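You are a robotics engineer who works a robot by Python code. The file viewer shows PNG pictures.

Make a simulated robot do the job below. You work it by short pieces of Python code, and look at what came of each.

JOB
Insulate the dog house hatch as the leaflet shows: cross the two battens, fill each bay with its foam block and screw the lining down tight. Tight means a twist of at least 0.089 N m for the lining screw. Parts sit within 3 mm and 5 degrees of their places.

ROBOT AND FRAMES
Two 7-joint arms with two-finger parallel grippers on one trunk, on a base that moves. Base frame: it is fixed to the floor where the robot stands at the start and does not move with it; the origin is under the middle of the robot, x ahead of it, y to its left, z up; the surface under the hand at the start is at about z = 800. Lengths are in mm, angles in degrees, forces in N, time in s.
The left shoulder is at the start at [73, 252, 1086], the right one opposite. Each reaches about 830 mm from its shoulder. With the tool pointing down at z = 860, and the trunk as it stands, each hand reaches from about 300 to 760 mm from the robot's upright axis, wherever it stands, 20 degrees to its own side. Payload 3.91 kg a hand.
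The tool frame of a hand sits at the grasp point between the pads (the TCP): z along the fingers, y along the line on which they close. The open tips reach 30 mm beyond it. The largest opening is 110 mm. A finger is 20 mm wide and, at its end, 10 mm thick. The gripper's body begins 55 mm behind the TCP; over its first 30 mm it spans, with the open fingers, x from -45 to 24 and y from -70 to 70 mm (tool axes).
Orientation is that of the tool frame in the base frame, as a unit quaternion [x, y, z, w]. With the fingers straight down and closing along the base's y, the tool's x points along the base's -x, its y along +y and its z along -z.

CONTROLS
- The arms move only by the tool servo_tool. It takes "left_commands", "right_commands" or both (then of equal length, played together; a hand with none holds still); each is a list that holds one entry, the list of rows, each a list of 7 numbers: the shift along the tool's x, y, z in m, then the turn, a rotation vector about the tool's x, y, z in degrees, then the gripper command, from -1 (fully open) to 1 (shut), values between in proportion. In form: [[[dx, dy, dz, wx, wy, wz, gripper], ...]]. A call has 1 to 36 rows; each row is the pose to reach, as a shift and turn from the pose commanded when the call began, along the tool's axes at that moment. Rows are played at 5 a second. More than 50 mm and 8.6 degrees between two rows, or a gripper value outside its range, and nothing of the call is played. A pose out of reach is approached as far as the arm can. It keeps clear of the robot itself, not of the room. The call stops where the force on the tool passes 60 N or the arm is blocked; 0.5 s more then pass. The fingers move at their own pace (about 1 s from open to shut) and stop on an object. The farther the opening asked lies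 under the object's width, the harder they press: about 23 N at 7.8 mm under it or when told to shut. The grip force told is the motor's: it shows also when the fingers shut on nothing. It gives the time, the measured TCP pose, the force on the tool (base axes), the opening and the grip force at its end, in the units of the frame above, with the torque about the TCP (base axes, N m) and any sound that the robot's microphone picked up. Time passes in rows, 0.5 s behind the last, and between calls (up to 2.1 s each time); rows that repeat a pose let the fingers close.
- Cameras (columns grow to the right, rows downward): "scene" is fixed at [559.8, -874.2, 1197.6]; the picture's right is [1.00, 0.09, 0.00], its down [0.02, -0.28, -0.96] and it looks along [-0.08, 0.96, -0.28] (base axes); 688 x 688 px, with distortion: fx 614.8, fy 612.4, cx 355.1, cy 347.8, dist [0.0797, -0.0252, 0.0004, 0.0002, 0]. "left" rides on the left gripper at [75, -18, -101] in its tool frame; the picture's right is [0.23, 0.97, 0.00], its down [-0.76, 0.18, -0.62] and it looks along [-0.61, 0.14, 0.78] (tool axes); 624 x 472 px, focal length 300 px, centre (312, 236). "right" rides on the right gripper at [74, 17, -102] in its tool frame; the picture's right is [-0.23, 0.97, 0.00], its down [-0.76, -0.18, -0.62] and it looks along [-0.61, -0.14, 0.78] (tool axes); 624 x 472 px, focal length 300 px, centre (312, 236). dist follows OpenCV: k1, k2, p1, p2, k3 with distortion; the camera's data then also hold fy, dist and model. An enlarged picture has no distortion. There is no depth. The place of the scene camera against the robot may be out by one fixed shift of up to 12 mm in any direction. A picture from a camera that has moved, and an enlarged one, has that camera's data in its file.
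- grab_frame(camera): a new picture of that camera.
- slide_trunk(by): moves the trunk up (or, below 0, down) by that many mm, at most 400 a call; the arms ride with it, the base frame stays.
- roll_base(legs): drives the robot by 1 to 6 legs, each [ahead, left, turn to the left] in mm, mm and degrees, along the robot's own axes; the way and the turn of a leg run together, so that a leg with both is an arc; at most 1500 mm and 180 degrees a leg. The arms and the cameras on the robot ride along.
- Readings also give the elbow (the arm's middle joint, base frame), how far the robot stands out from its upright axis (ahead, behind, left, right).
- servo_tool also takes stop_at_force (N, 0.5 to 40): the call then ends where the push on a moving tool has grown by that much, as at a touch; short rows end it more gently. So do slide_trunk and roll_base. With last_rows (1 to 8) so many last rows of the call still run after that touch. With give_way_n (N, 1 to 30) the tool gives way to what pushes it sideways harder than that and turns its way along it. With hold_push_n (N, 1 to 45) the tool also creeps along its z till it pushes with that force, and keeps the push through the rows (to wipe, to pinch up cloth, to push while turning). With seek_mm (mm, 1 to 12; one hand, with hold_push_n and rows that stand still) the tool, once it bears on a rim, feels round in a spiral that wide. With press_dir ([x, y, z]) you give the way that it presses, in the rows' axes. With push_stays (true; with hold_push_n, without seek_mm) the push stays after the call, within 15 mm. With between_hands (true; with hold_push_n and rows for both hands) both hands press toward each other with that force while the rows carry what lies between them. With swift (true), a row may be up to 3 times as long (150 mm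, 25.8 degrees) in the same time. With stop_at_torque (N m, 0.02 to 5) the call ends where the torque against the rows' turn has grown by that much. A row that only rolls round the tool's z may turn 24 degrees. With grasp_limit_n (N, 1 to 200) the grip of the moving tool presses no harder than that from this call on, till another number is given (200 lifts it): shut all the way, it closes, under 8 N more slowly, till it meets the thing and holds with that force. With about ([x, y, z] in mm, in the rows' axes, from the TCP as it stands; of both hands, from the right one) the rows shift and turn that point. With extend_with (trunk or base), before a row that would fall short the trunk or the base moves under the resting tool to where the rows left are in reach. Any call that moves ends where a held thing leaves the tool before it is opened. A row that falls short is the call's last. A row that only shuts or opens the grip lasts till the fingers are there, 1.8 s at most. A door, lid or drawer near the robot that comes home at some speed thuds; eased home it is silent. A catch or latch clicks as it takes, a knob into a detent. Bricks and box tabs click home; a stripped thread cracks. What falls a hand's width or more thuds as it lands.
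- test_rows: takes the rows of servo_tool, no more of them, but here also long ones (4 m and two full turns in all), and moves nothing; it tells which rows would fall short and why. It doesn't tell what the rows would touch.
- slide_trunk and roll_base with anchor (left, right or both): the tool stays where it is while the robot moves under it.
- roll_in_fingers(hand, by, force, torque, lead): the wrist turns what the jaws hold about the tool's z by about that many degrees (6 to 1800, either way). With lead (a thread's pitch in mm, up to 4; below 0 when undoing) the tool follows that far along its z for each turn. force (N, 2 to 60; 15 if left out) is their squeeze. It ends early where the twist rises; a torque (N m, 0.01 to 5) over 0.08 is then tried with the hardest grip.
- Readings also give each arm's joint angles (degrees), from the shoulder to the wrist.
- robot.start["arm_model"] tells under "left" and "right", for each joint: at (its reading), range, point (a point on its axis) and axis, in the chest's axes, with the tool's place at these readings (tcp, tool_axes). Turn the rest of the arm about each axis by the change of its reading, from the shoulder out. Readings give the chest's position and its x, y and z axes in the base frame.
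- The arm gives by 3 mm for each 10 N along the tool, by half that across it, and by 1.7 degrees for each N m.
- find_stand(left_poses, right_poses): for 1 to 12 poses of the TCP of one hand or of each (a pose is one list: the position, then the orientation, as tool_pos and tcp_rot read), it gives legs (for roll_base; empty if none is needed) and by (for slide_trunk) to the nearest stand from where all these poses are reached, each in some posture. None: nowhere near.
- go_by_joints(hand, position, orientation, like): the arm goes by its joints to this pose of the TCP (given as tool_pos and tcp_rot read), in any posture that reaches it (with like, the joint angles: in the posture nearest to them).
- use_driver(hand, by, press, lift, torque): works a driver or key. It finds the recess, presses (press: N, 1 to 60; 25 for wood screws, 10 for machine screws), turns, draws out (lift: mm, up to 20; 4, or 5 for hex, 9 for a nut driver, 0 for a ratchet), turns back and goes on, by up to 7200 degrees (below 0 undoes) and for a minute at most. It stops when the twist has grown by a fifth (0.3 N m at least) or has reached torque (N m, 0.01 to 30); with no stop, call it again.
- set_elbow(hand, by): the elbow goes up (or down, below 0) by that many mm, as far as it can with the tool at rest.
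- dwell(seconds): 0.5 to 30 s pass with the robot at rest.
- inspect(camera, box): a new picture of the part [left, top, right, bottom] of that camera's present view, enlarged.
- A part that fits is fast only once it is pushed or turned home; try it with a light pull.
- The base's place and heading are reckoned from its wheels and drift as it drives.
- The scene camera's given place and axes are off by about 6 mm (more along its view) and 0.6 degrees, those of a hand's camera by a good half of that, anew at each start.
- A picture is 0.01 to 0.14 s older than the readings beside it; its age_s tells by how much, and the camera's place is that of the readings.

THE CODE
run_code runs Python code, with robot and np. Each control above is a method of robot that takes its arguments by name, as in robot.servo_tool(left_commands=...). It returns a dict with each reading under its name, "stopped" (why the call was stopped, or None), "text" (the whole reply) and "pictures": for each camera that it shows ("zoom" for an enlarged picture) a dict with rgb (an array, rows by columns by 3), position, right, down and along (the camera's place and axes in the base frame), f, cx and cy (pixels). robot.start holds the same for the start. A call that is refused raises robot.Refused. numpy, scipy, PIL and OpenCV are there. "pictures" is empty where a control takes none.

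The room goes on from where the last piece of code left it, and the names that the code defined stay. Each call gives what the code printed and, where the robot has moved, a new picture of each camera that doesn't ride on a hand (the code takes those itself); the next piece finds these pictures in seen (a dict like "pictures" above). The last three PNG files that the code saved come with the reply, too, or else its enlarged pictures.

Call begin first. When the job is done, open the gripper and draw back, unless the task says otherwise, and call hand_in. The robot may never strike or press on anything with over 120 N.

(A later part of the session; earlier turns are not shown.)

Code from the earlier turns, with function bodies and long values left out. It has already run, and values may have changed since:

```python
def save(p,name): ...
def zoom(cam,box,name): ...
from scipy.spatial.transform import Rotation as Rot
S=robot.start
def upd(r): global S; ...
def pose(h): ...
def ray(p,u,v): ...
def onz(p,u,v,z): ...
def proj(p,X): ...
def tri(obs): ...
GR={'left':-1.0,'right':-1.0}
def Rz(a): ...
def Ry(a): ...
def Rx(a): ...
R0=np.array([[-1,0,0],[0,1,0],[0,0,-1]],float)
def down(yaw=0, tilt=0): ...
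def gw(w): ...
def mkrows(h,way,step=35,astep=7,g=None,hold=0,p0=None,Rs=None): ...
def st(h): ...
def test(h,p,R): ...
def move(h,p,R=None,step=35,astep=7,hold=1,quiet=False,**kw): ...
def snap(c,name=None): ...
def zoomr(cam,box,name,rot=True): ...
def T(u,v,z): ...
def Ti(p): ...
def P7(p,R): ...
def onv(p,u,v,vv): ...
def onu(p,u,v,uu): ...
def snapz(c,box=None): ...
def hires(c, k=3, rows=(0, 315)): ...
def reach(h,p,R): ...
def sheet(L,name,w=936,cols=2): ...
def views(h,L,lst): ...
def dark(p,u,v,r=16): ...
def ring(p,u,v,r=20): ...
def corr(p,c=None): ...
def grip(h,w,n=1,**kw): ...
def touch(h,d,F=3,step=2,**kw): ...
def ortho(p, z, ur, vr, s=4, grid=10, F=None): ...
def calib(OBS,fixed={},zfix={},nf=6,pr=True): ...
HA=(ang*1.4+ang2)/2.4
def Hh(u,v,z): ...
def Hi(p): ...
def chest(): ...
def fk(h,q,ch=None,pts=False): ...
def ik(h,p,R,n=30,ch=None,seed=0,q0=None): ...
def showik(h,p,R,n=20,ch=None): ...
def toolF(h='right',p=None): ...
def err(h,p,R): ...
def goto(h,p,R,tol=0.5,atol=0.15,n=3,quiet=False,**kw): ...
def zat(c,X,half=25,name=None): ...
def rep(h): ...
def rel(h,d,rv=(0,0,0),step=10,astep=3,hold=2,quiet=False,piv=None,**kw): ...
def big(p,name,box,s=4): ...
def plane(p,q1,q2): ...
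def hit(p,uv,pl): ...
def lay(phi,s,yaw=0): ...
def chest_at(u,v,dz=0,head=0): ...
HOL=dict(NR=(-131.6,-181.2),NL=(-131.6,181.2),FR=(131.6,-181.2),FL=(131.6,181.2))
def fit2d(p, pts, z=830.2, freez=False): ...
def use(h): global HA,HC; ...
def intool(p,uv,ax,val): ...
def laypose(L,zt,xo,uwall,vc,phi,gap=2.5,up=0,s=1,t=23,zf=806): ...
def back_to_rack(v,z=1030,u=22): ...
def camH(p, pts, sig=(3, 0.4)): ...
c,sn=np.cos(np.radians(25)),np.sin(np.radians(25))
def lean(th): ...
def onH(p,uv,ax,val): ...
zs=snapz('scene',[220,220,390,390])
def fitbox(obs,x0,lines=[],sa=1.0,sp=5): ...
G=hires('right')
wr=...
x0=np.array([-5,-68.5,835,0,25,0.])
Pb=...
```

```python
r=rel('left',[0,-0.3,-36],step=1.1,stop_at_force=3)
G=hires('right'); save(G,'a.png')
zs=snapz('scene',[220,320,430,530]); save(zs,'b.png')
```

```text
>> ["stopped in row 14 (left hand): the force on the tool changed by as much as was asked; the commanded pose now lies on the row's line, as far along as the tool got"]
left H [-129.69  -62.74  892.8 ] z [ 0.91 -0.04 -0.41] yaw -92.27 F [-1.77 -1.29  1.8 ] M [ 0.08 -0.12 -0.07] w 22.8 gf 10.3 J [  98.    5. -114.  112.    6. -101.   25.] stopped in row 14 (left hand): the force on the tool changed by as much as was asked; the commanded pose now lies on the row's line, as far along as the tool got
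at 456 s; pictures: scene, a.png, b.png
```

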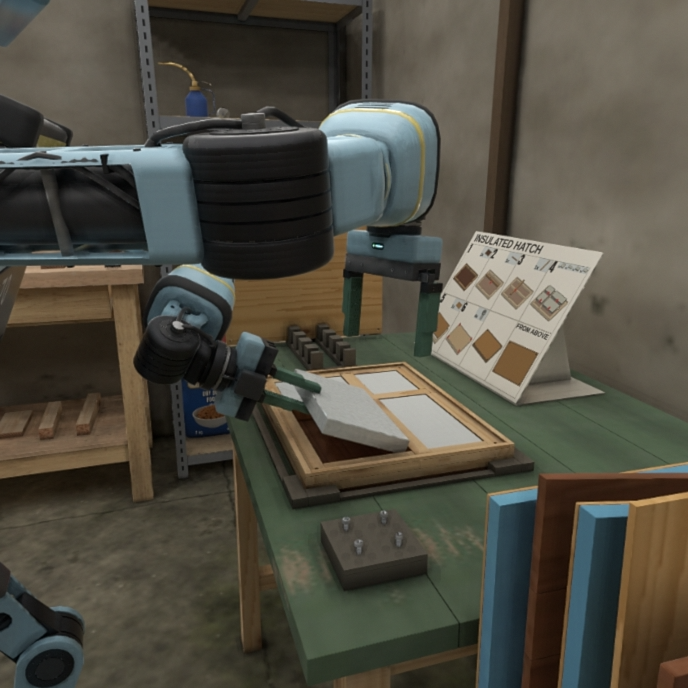

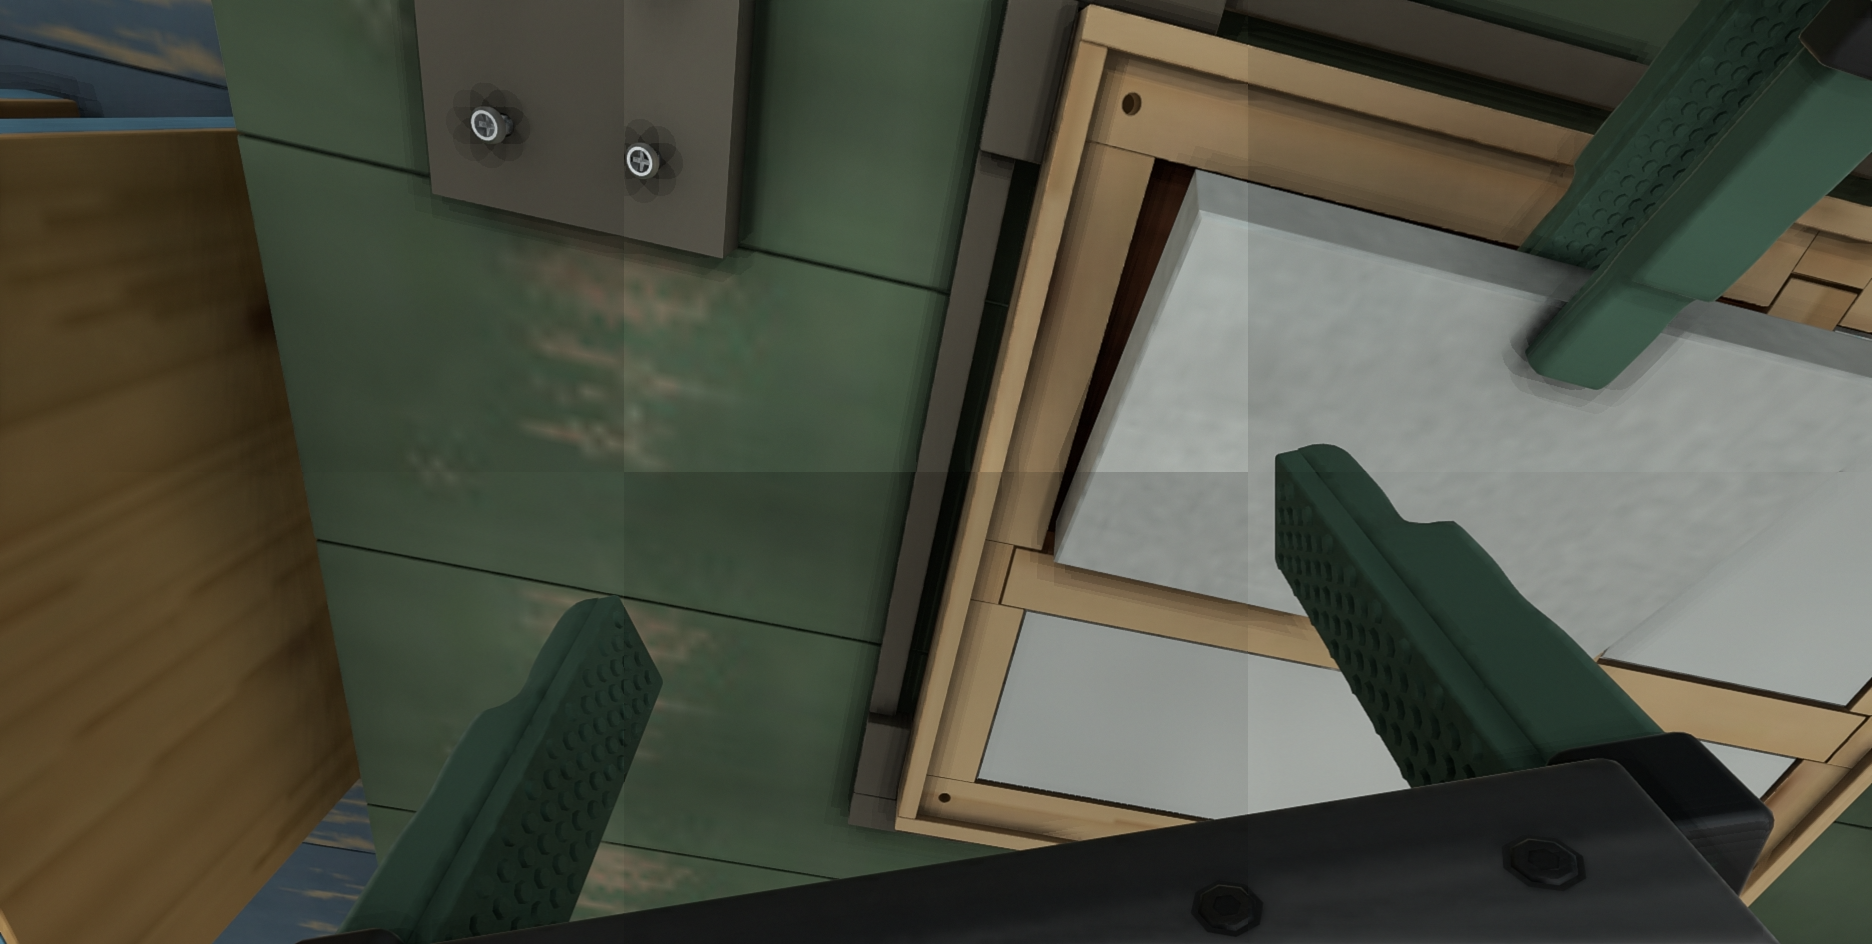

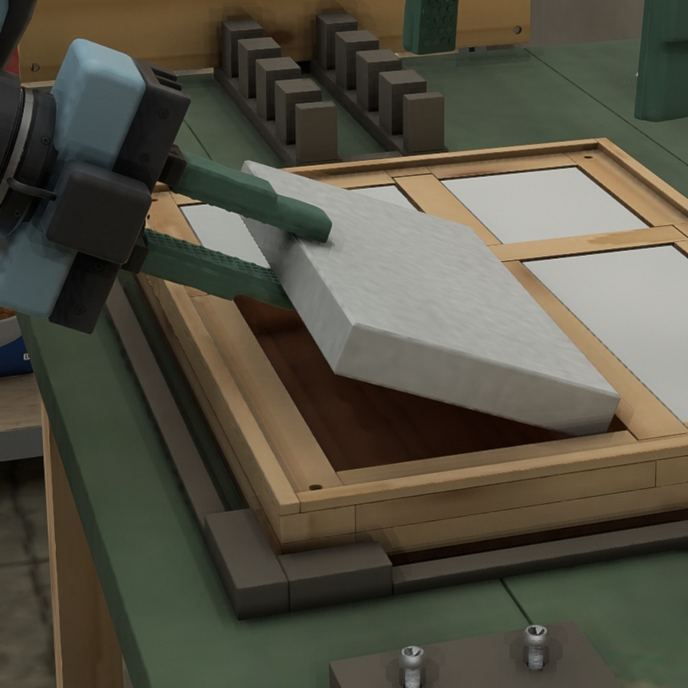

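```python
rel('left',[-0.5,-1.8,2.5],[0,0,0.15])
r=rel('left',[0,0,-30],step=1.0,stop_at_force=3)
G=hires('right'); save(G,'a.png')
zs=snapz('scene',[220,320,430,530]); save(zs,'b.png')
```

```text
left H [-130.53  -63.9   893.1 ] z [ 0.91 -0.03 -0.42] yaw -91.67 F [-0.29 -0.42  0.8 ] M [-0.02  0.02 -0.01] w 22.4 gf 10.2 J [  98.    5. -114.  112.    6. -102.   25.] None
  >> ["stopped in row 26 (left hand): the force on the tool changed by as much as was asked; the commanded pose now lies on the row's line, as far along as the tool got"]
left H [-130.92  -63.07  870.  ] z [ 0.91 -0.03 -0.42] yaw -91.69 F [-0.43  0.52 -0.4 ] M [ 0.02 -0.04  0.02] w 22.4 gf 10.4 J [  96.    4. -115.  109.    4. -100.   26.] stopped in row 26 (left hand): the force on the tool changed by as much as was asked; the commanded pose now lies on the row's line, as far along as the tool got
at 462 s; pictures: scene, a.png, b.png
```

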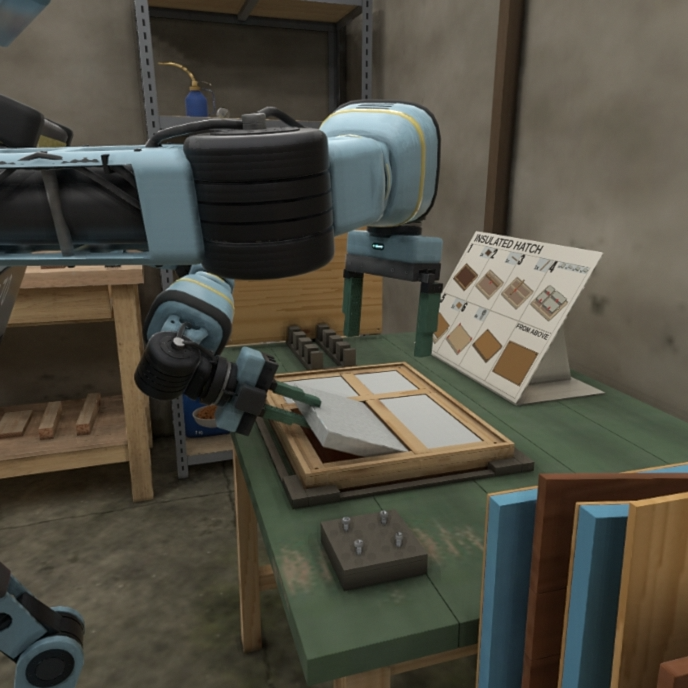

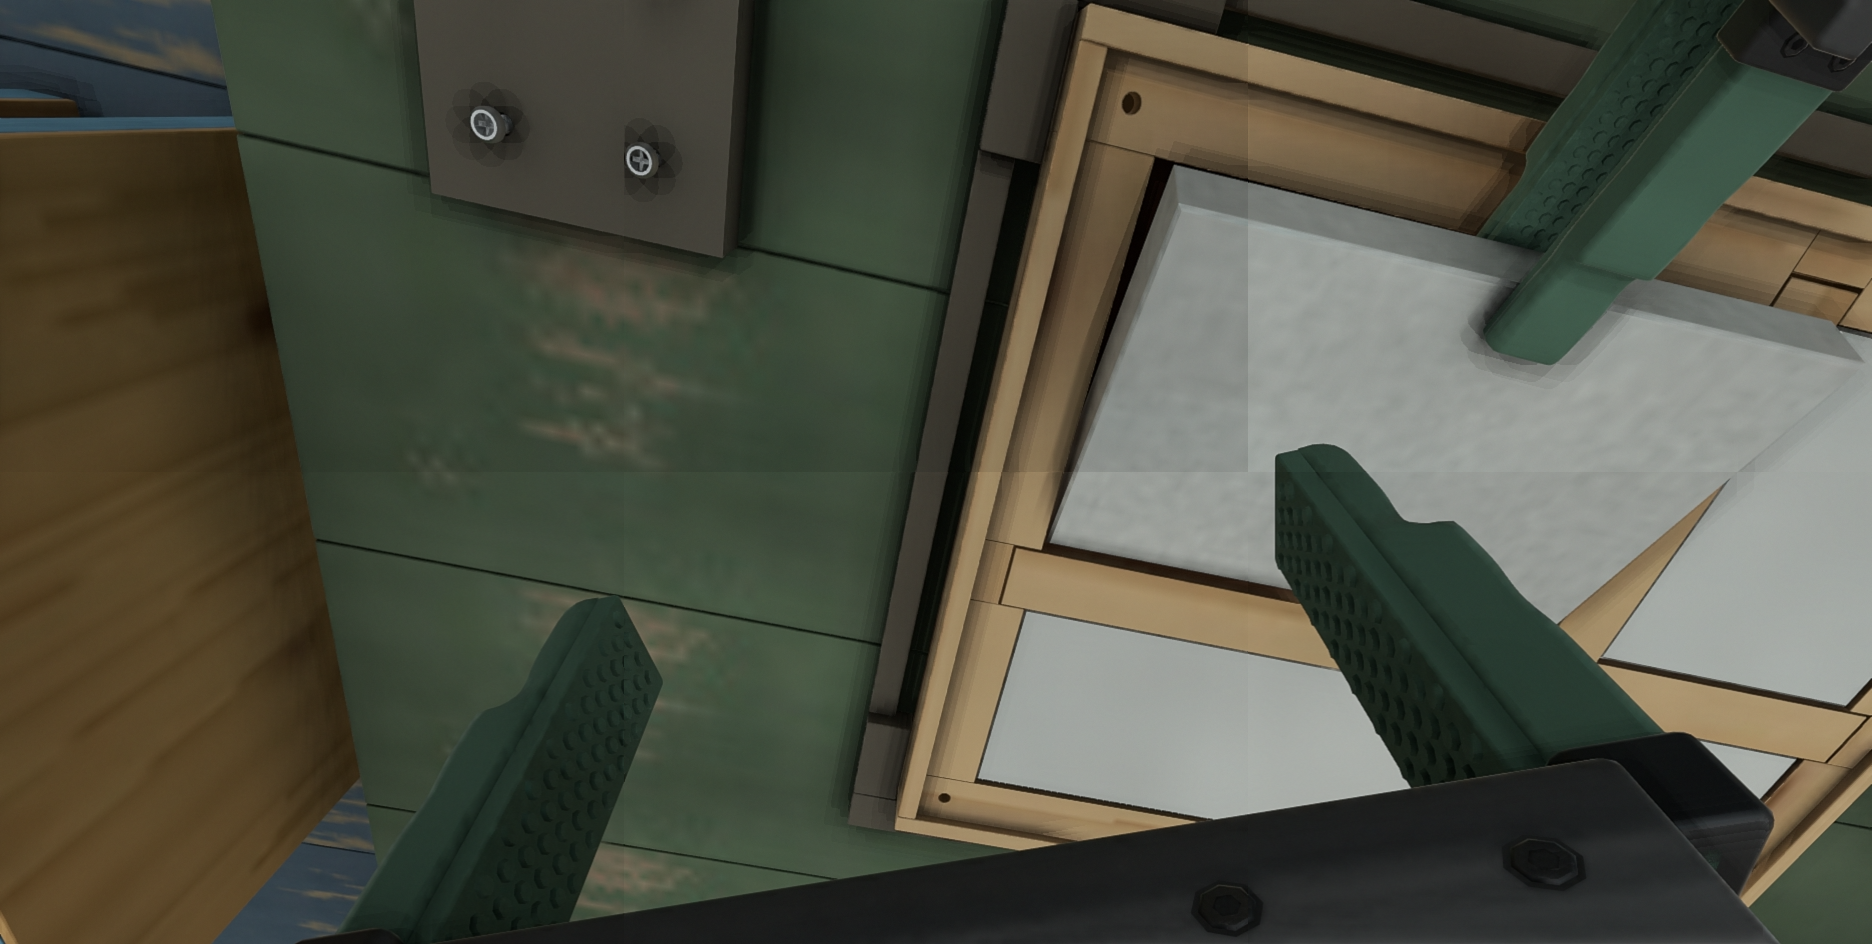

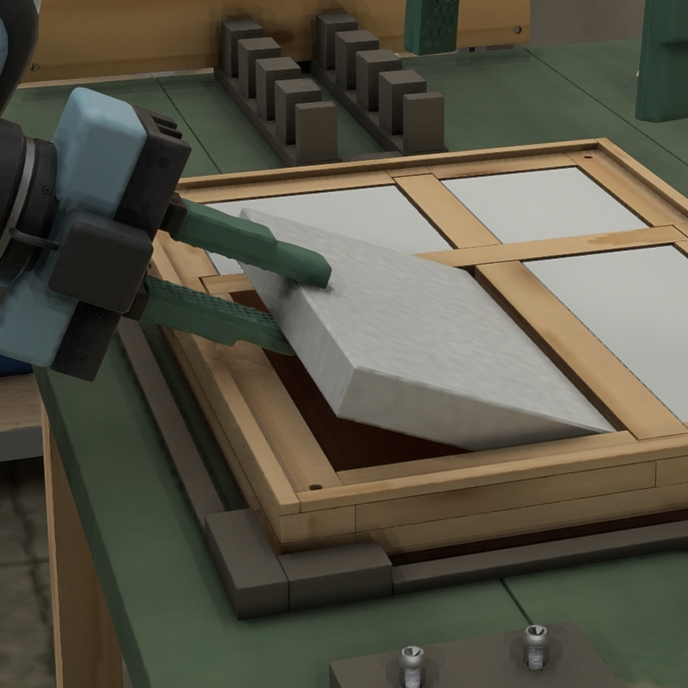

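```python
r=rel('left',[6,0,0.5],step=0.6,stop_at_force=2.5)
grip('left',32,3)
rel('left',[-33*c,0,33*sn-4],step=4,stop_at_force=5)
zs=snapz('scene',[220,320,430,530]); save(zs,'a.png')
z0=Hi(pose('left')[0])
rel('left',[3,-3,875-z0[2]],step=4,stop_at_force=4)
rel('left',[24,0,0],step=0.8,stop_at_force=3)
zs=snapz('scene',[220,320,430,530]); save(zs,'b.png')
```

```text
>> ["stopped in row 6 (left hand): the force on the tool changed by as much as was asked; the commanded pose now lies on the row's line, as far along as the tool got"]
left H [-128.15  -64.95  872.3 ] z [ 0.91 -0.03 -0.41] yaw -91.71 F [-0.8  -0.08  1.3 ] M [-0.01 -0.19 -0.01] w 22.4 gf 11.5 J [  96.    4. -115.  109.    4. -100.   26.] stopped in row 6 (left hand): the force on the tool changed by as much as was asked; the commanded pose now lies on the row's line, as far along as the tool got
left pos [419.  -46.2 869.3] z [ 0.84  0.34 -0.42] y [0.39 0.16 0.91] F [-0.2, 0.1, 0.2] M [-0.02, 0.0, 0.01] w 32.8 gf 0.0 J [95.8, 4.5, -115.2, 108.6, 4.1, -99.9, 25.5] stop None
left H [-161.01  -63.11  879.9 ] z [ 0.91 -0.03 -0.42] yaw -91.54 F [-0.21 -0.23 -0.7 ] M [-0.01 -0.02  0.01] w 32.8 gf 0.0 J [  95.    4. -115.  114.    4. -106.   26.] None
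left H [-156.09  -66.82  875.5 ] z [ 0.91 -0.03 -0.42] yaw -91.54 F [0.91 0.58 0.1 ] M [ 0.01 -0.01 -0.03] w 32.8 gf 0.0 J [  94.    4. -115.  112.    4. -105.   26.] None
left H [-133.57  -65.84  875.3 ] z [ 0.91 -0.03 -0.42] yaw -91.54 F [-0.23  0.21  0.1 ] M [-0.02 -0.01  0.01] w 32.8 gf 0.1 J [  96.    4. -115.  110.    4. -101.   25.] None
at 475 s; pictures: scene, a.png, b.png
```

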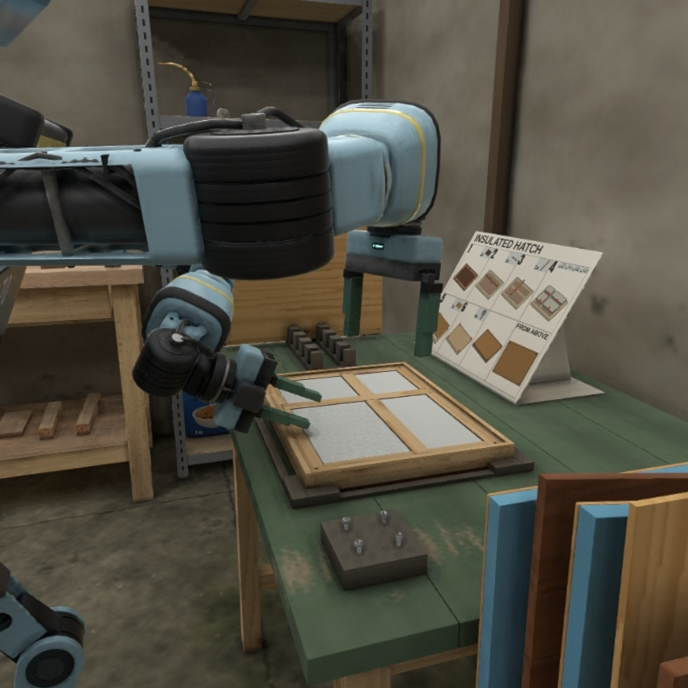

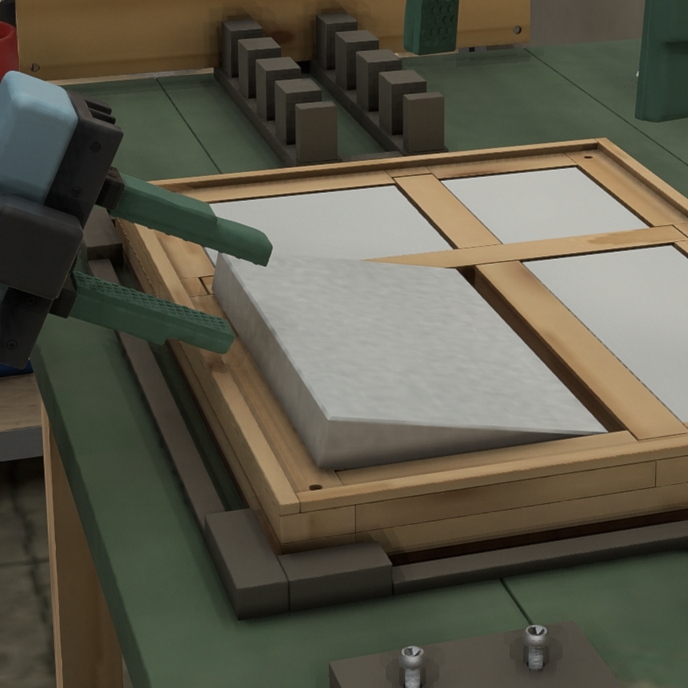

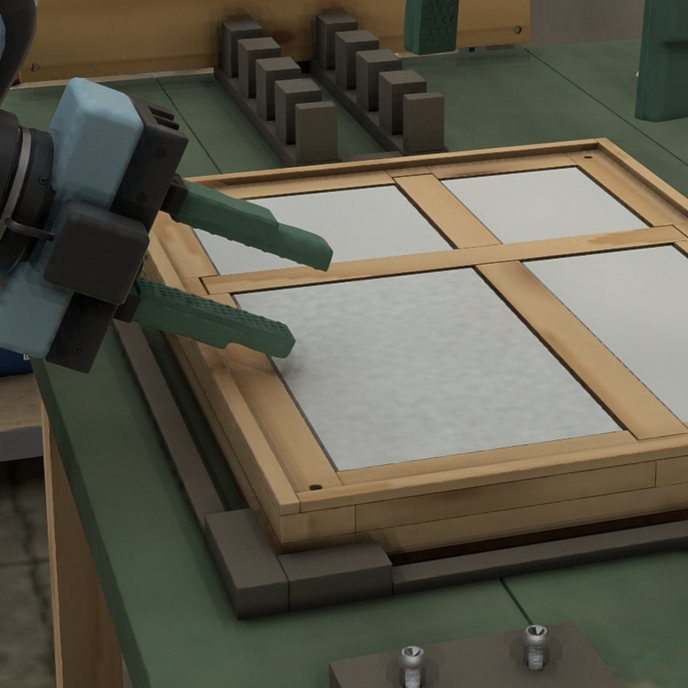

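```python
use('right'); move('right',Hh(-110,-320,1090),down(HA+13),quiet=True); use('left')
rel('left',[-5,0,60],step=20,quiet=True)
GR['left']=gw(0)
move('left',Hh(-60,-20,950),down(HA-60),quiet=True,astep=6)
for nm,(u,v) in dict(D=(-56,-68),B=(70,-68),C=(72,113),A=(-56,113),cross=(20,45)).items():
    ok,tx=reach('left',Hh(u,v,855),down(HA-60))
    if not ok: print(nm,tx); continue
    move('left',Hh(u,v,885),down(HA-60),quiet=True)
    move('left',Hh(u,v,868),down(HA-60),quiet=True,step=8)
    rel('left',[0,0,-18],step=0.9,stop_at_force=8,quiet=True); print(nm,Hi(pose('left')[0]),S['stopped'] is not None)
    rel('left',[0,0,28],step=14,quiet=True,hold=0)
zs=snapz('scene',[240,300,520,580]); save(zs,'b.png')
```

```text
D [-57.58 -70.77 859.4 ] True
B left hand would fall short: row 3 (row 3: the arm is stretched; short by 41.0 mm and 0.0 degrees; no clear posture reaches the last pose from here; it does with the base 100.0 mm ahead and 0.0 to the left; it does with the tool turned by [5.0, -30.0, 0.0] degrees about the base axes; with extend_with the robot looks for a place from which the rows are in reach)
C [ 74.27 114.77 858.8 ] True
A [-55.49 114.06 860.2 ] True
cross [ 19.18  44.54 860.3 ] True
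at 507 s; pictures: scene, b.png
```

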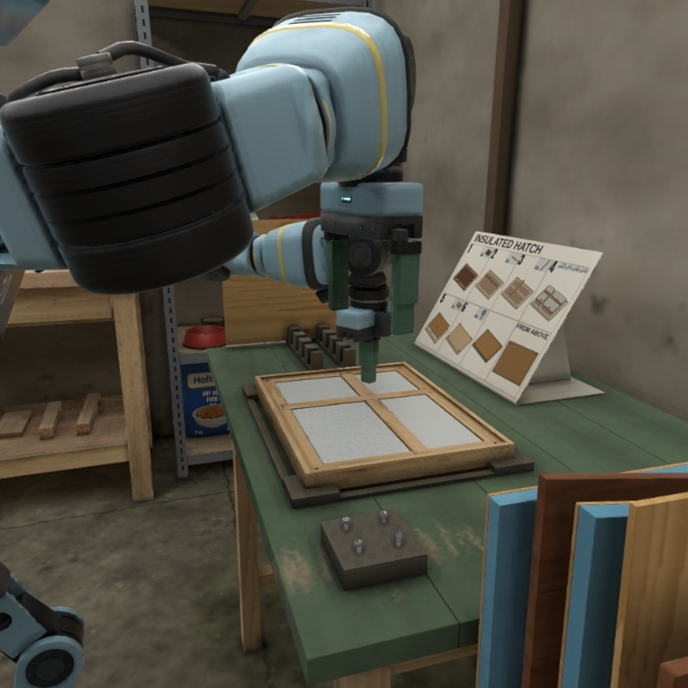

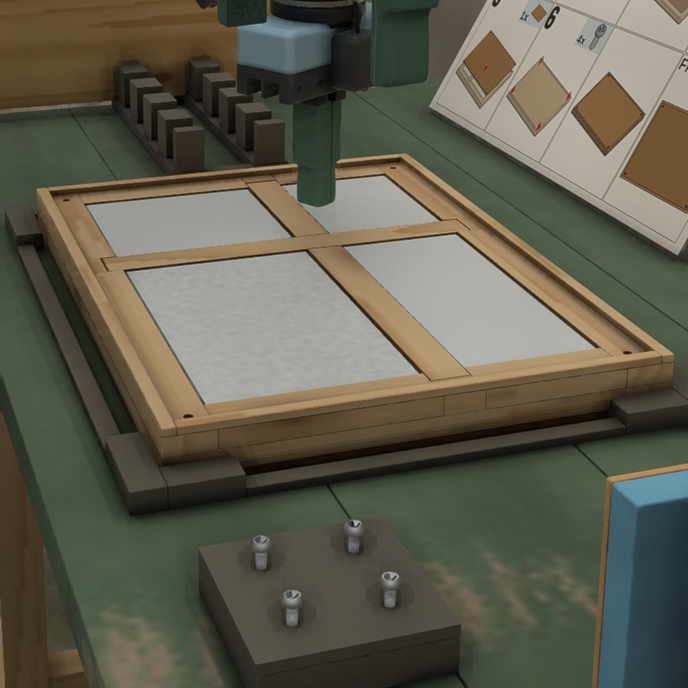

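```python
GR['left']=gw(30)
move('left',Hh(0,120,1050),down(HA-40),quiet=True)
move('left',Hh(-20,300,1180),down(HA,-12),quiet=True)
def linR(al=12,th=-2.7): return Rz(HA)@Rx(th)@Ry(-al)@R0
print(Rz(-HA)@linR()[:,2])
print(reach('left',Hh(10,517,1185),linR())); 
move('left',Hh(10,517,1185),linR(),quiet=True,hold=2); rep('left')
GL=hires('left'); save(GL,'a.png')
use('right'); GR['right']=gw(0)
move('right',Hh(60,-68,960),down(HA),quiet=True)
move('right',Hh(60,-68,868),down(HA),quiet=True,step=15)
rel('right',[0,0,-18],step=0.9,stop_at_force=8)
rel('right',[0,0,100],step=25,quiet=True)
GR['right']=-1
move('right',Hh(-130,-340,1090),down(HA+13),quiet=True); use('left')
```

```text
[ 0.21 -0.05 -0.98]
(True, 'every row is in reach')
left H [  10.05  517.93 1183.9 ] z [ 0.21 -0.05 -0.98] yaw 0.41 F [-1.31  0.25 -0.3 ] M [ 0.04 -0.01  0.  ] w 30.0 gf 0.0 J [ 128.   49.  -76.   40.   81. -103.   -8.] None
  >> ["stopped in row 19 (right hand): the force on the tool changed by as much as was asked; the commanded pose now lies on the row's line, as far along as the tool got"]
right H [ 59.14 -65.17 858.9 ] z [-0.  0. -1.] yaw 0.16 F [-0.81  0.66  0.3 ] M [0.01 0.02 0.  ] w 0.2 gf 18.0 J [ 101.  -13.  -93.   14.  -93.   79. -152.] stopped in row 19 (right hand): the force on the tool changed by as much as was asked; the commanded pose now lies on the row's line, as far along as the tool got
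at 526 s; pictures: scene, a.png
```

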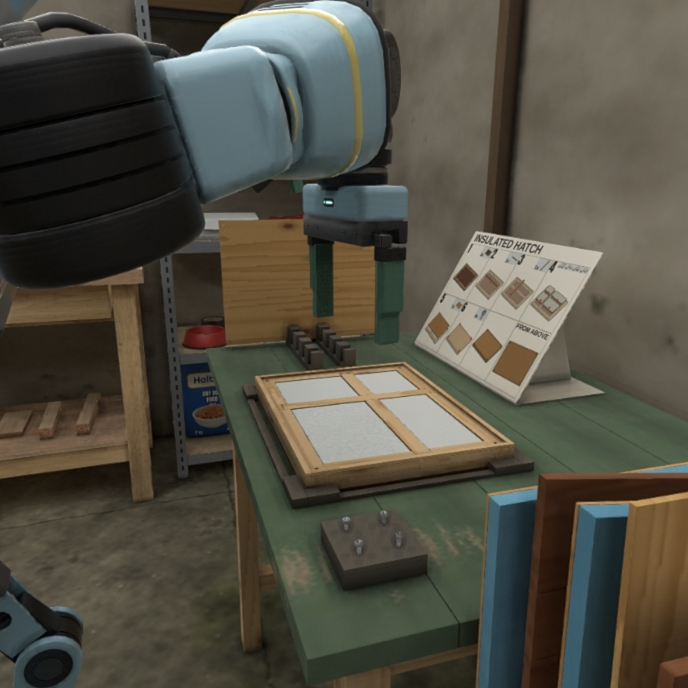

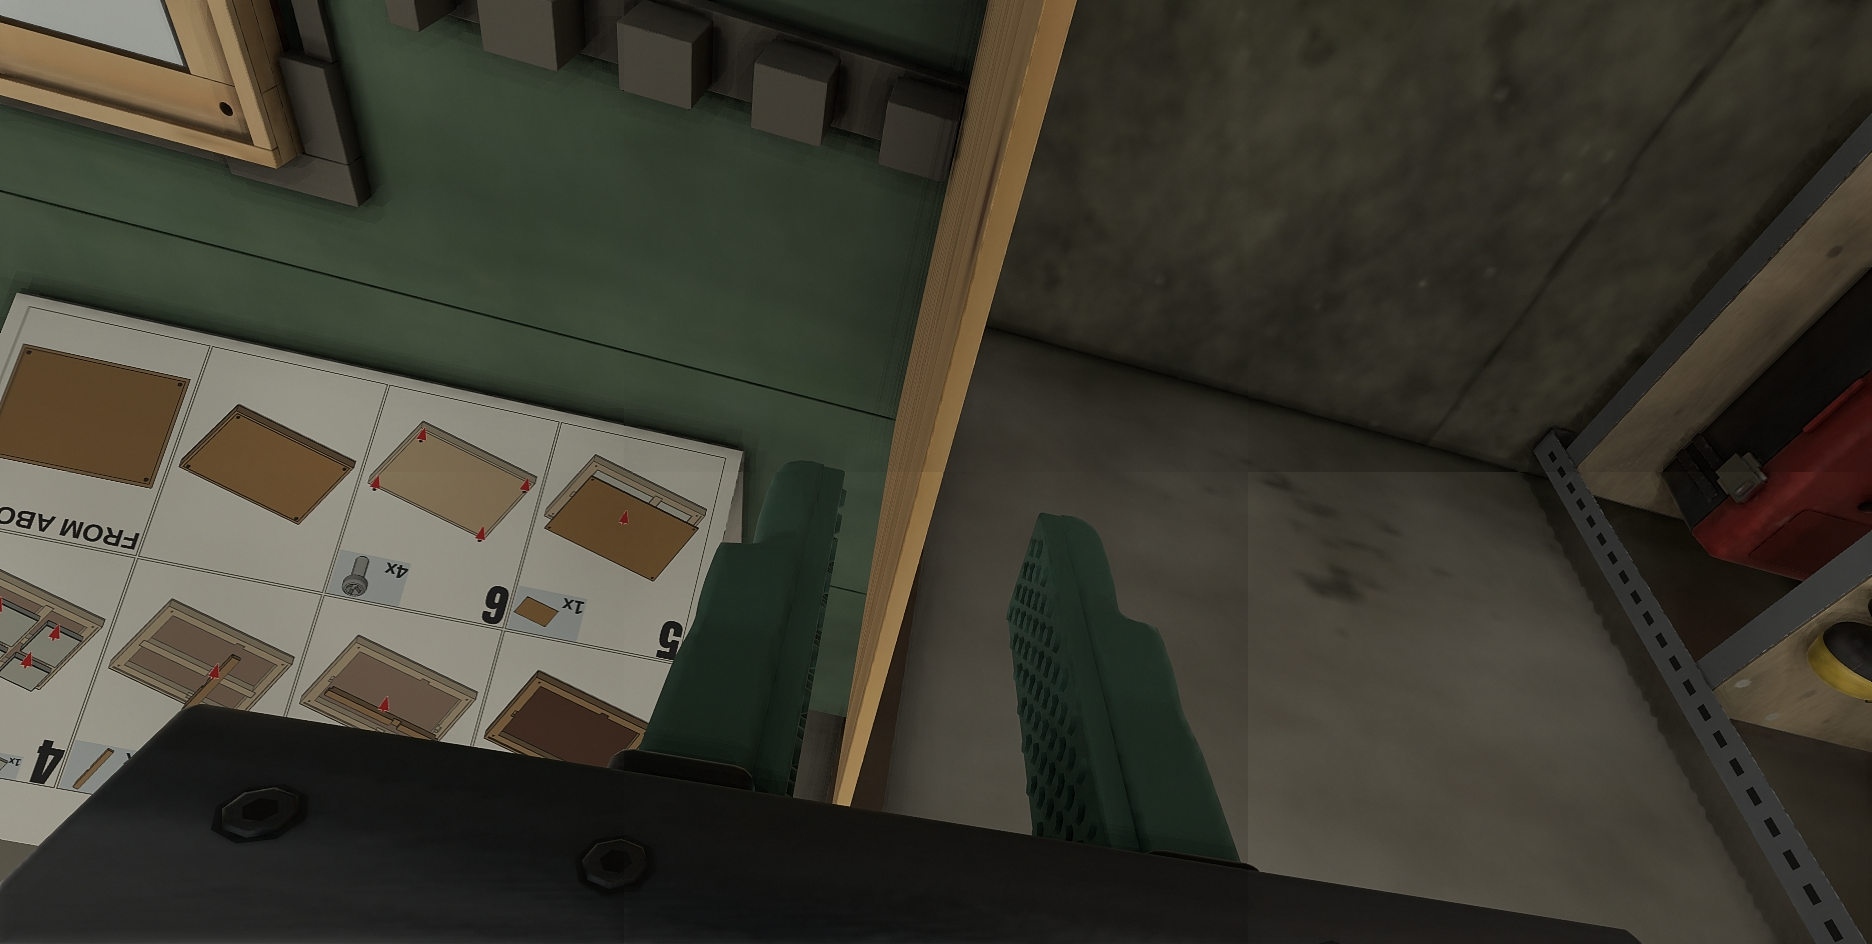

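```python
l=corr(GL)
print('top',[onH(l,uv,2,1098) for uv in [(1045,0),(1078,0),(836,803),(850,806)]])
print('bottom',[onH(l,uv,2,815) for uv in [(988,0),(892,440)]])
goto('left',Hh(20,515.8,1140),linR(),step=10,n=1,stop_at_force=4)
GL2=hires('left'); save(GL2,'a.png')
zs=snapz('scene',[200,150,400,350]); save(zs,'b.png')
```

```text
top [array([ -45.76,  513.57, 1098.  ]), array([ -46.98,  518.46, 1098.  ]), array([ 186.49,  513.67, 1098.  ]), array([ 186.57,  518.67, 1098.  ])]
bottom [array([ 16.57, 505.32, 815.  ]), array([230.11, 505.99, 815.  ])]
left H [  21.19  514.43 1141.  ] err [-1.19  1.37 -1.  ] [ 0.16  0.2  -0.38] F [-0.56 -0.52 -0.3 ] M [-0.   -0.01  0.  ] w 30.0 J [122.  50. -74.  44.  82. -99.  -6.] None
at 529 s; pictures: scene, a.png, b.png
```

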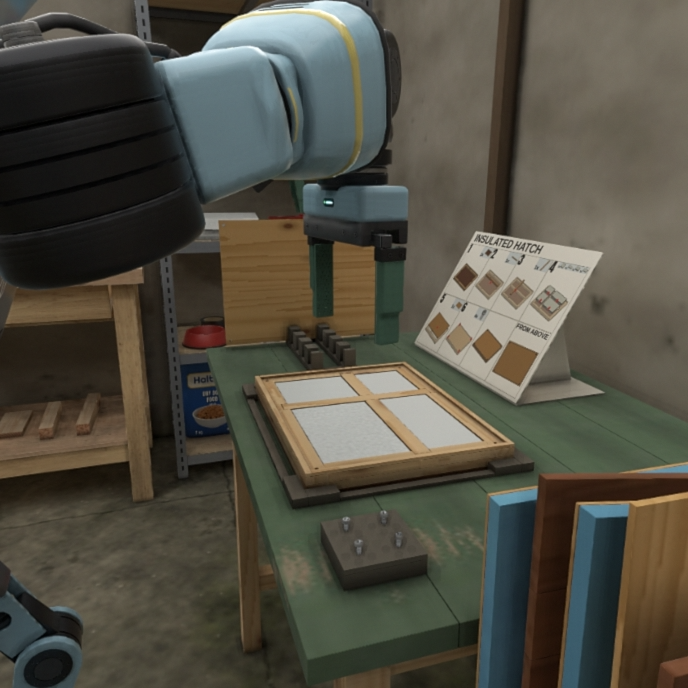

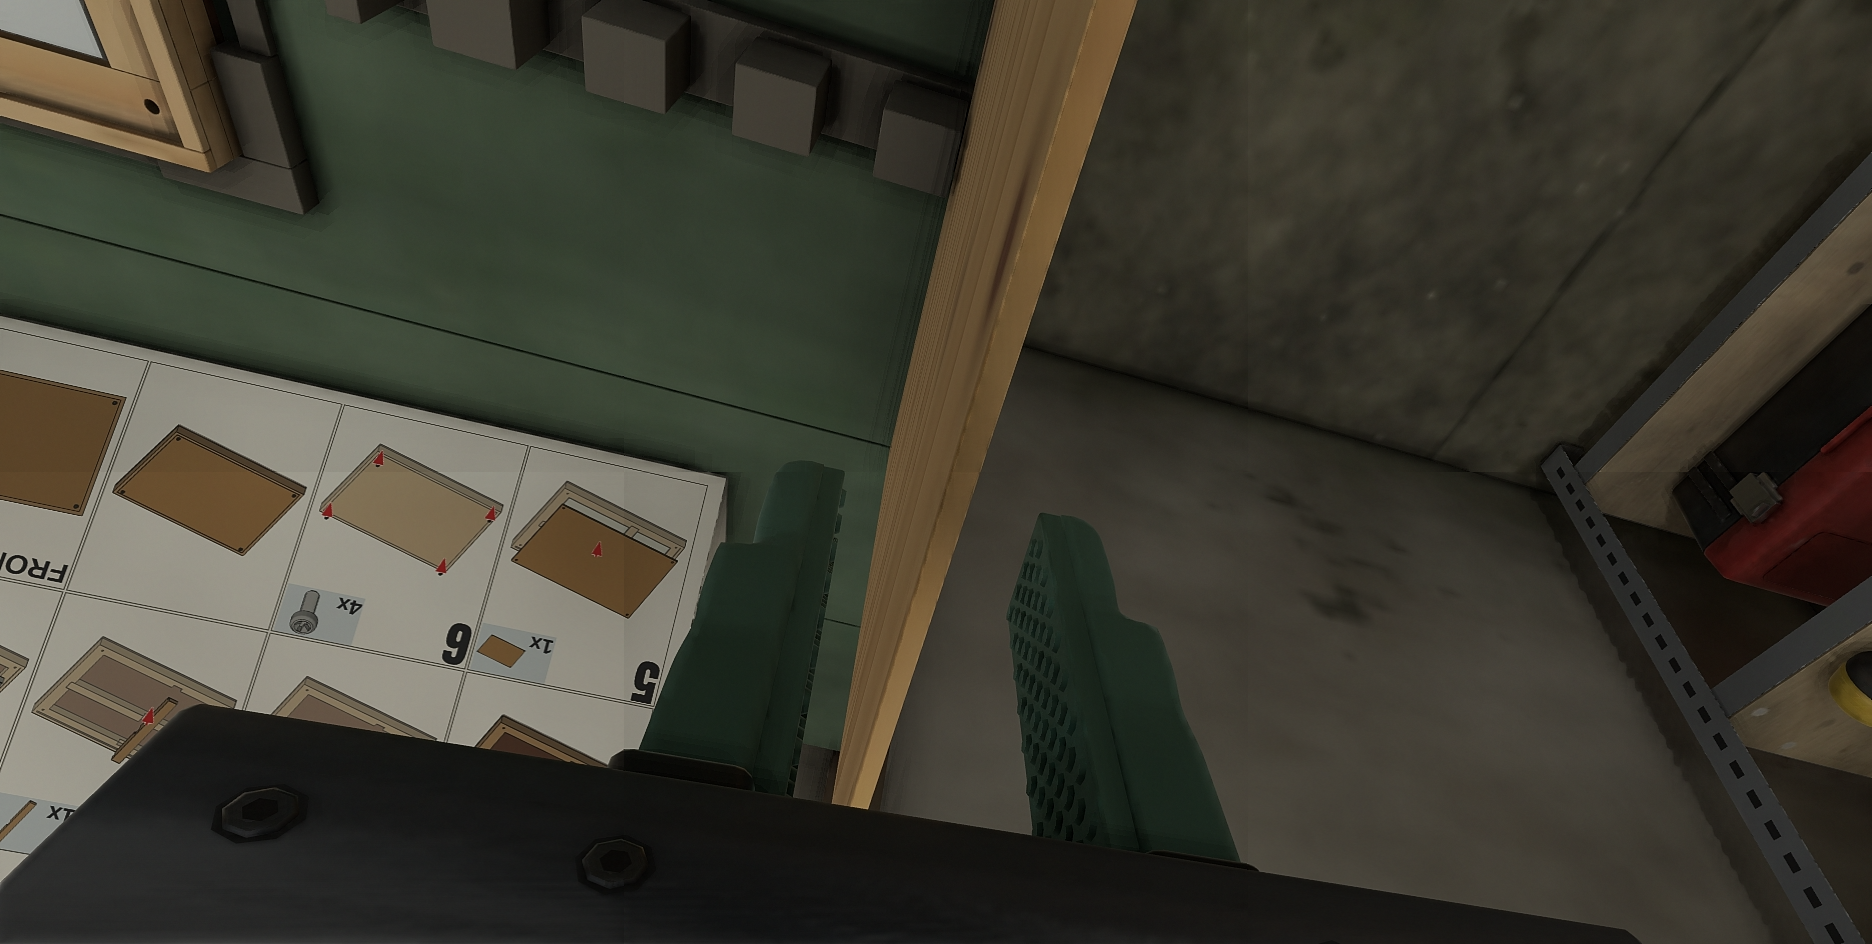

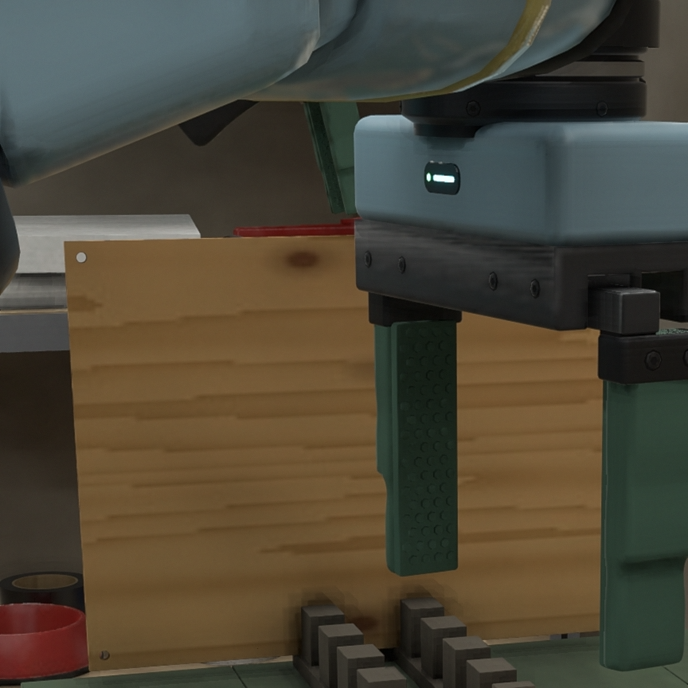

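```python
goto('left',Hh(19.5,515.6,1097),linR(12,-1.7),step=4,n=1,stop_at_force=4)
grip('left',-1,4,grasp_limit_n=200); rep('left')
gLp,gLR=pose('left')
rel('left',[0,1,25],step=2,stop_at_force=8)
rel('left',[0,0,30],step=5,stop_at_force=8,hold=4)
zs=snapz('scene',[200,150,400,350]); save(zs,'b.png')
```

```text
left H [  19.8   516.24 1095.3 ] err [-0.3  -0.64  1.7 ] [ 0.01 -0.04  0.  ] F [0.08 0.18 0.1 ] M [-0.01 -0.02  0.  ] w 30.0 J [116.  53. -74.  50.  82. -95.  -4.] None
left pos [ 320.7  543.9 1095.2] z [ 0.2   0.06 -0.98] y [-0.4   0.92 -0.03] F [-0.2, 0.1, 0.1] M [0.06, 0.03, 0.0] w 4.7 gf 22.9 J [116.5, 53.2, -73.7, 49.7, 81.6, -94.7, -4.1] stop None
left H [  19.93  516.29 1095.2 ] z [ 0.2  -0.03 -0.98] yaw 0.24 F [-0.14  0.17  0.1 ] M [0.07 0.   0.  ] w 4.7 gf 22.9 J [116.  53. -74.  50.  82. -95.  -4.] None
left H [  20.79  516.24 1118.9 ] z [ 0.2  -0.03 -0.98] yaw 0.35 F [-0.36 -0.82 -3.1 ] M [0.   0.01 0.02] w 4.7 gf 23.1 J [119.  52. -73.  47.  81. -97.  -5.] None
left H [  20.05  518.54 1149.7 ] z [ 0.2  -0.03 -0.98] yaw 0.35 F [-0.74  0.55 -2.7 ] M [0.   0.03 0.04] w 4.7 gf 23.1 J [ 123.   49.  -73.   42.   79. -100.   -7.] None
at 540 s; pictures: scene, b.png
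```

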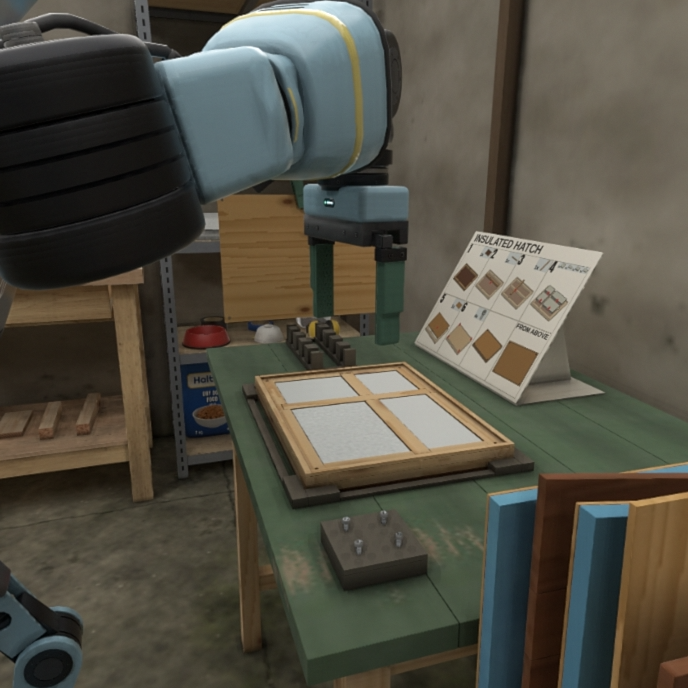

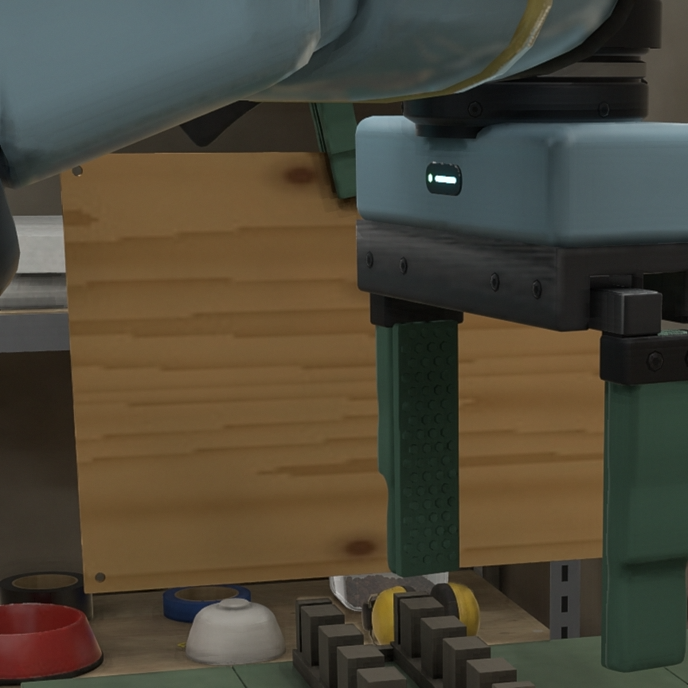

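```python
Q=Rz(HA)
a_=np.array([0,-np.sin(np.radians(1.7)),-np.cos(np.radians(1.7))]); b_=np.array([-1.,0,0]); n_=np.cross(a_,b_)
Rw=Q@np.c_[a_,b_,n_]
Ow=gLp+Q@(np.array([2.6,0,0])+a_*280.5)
LR=gLR.T@Rw; LO=gLR.T@(Ow-gLp)
def linpose(u,v,z,phi,yaw=0,roll=0):
    Rw=Rz(HA+yaw)@Rx(roll)@Ry(phi); R=Rw@LR.T
    return Hh(u,v,z)-R@LO,R
def linnow():
    p,R=pose('left'); Rw=Rz(-HA)@R@LR
    return Hi(p+R@LO),Rot.from_matrix(Rw).as_euler('xyz',degrees=True)
rel('left',[0,0,20],step=10,quiet=True)
steps=[(0,380,890,90,90),(-30,230,890,90,70),(-50,130,885,90,35),(-50,70,880,90,0),(20,40,875,70,0),(80,20,870,50,0),(120,5,865,30,0),(135,0,862,18,0)]
for sp in steps[:4]:
    p,R=linpose(*sp); ok,tx=reach('left',p,R)
    if not ok: print(sp,tx); break
    move('left',p,R,step=20,astep=4,quiet=True); rep('left')
zs=snapz('scene',[150,100,550,500]); save(zs,'b.png')
```

```text
left H [  -4.5   381.35 1168.6 ] z [ 0.2  -0.   -0.98] yaw -0.18 F [-0.54 -0.97 -3.5 ] M [-0.01 -0.03  0.01] w 4.7 gf 22.8 J [ 124.   52.  -75.   74.   86. -104.   22.] None
left H [ -31.71  230.7  1173.5 ] z [ 0.19 -0.06 -0.98] yaw -19.84 F [ 1.55 -0.69 -3.2 ] M [ 0.01  0.04 -0.01] w 4.7 gf 23.3 J [ 124.   44.  -72.   88.   92. -104.   26.] None
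left H [ -51.27  131.76 1161.8 ] z [ 0.12 -0.17 -0.98] yaw -55.23 F [ 0.84 -0.81 -4.  ] M [ 0.04  0.   -0.02] w 4.7 gf 23.2 J [ 121.   35.  -70.   91.   96. -102.    3.] None
left H [ -50.99   73.03 1164.9 ] z [-0.   -0.2  -0.98] yaw -90.46 F [ 0.4   0.15 -3.5 ] M [ 0.07 -0.02 -0.01] w 4.7 gf 22.8 J [ 119.   25.  -69.   82.   99. -104.  -30.] None
at 549 s; pictures: scene, b.png
```

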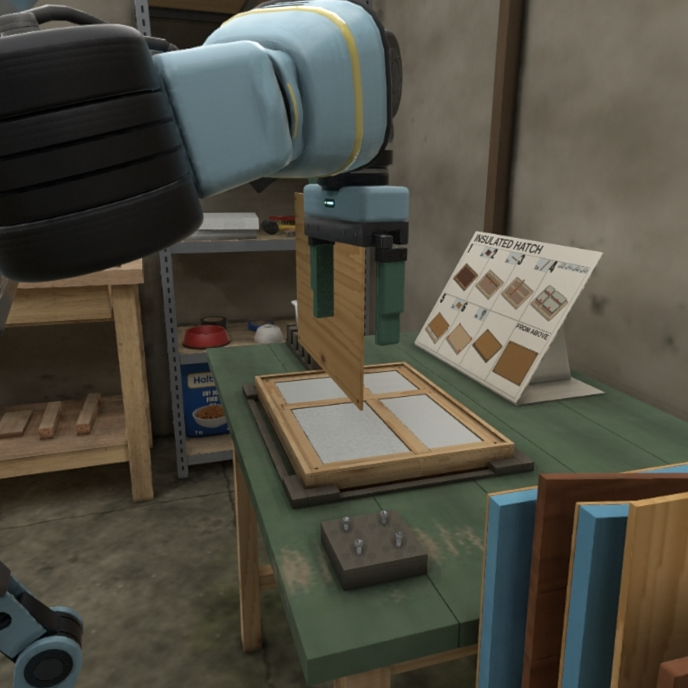

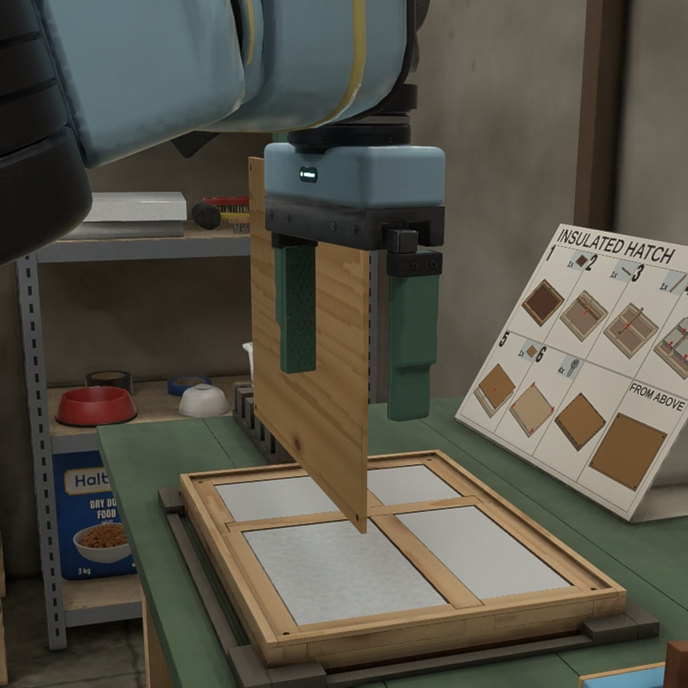

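```python
for sp in [(20,40,880,70,0),(80,20,880,50,0),(120,5,880,32,0),(134,0,880,18,0)]:
    p,R=linpose(*sp); ok,tx=reach('left',p,R)
    if not ok: print(sp,tx); break
    move('left',p,R,step=15,astep=2.5,quiet=True,hold=2); rep('left')
zs=snapz('scene',[200,250,540,590]); save(zs,'b.png')
print(linnow())
```

```text
left H [ -76.28   41.03 1140.6 ] z [ 0.33 -0.2  -0.92] yaw -94.27 F [-0.41  0.07 -2.9 ] M [0.02 0.18 0.  ] w 4.7 gf 23.1 J [117.  29. -71. 104.  83. -93. -18.] None
left H [-100.34   23.45 1096.6 ] z [ 0.63 -0.2  -0.75] yaw -97.49 F [-0.58 -0.07 -3.4 ] M [0.03 0.26 0.04] w 4.7 gf 22.4 J [113.  31. -79. 124.  57. -88.  -4.] None
left H [-114.86    8.66 1028.6 ] z [ 0.83 -0.2  -0.51] yaw -99.90 F [-0.98 -0.   -2.9 ] M [ 0.02  0.33 -0.02] w 4.7 gf 22.6 J [105.  29. -93. 132.  22. -90.   8.] None
left H [-134.86    1.75  965.  ] z [ 0.93 -0.21 -0.31] yaw -101.43 F [-0.2  -0.46 -3.  ] M [ 0.01  0.39 -0.03] w 4.9 gf 23.0 J [  98.   25. -108.  131.   -8.  -94.   14.] None
(array([131.52,  -1.9 , 877.16]), array([ 0.02, 18.25, -0.23]))
at 558 s; pictures: scene, b.png
```

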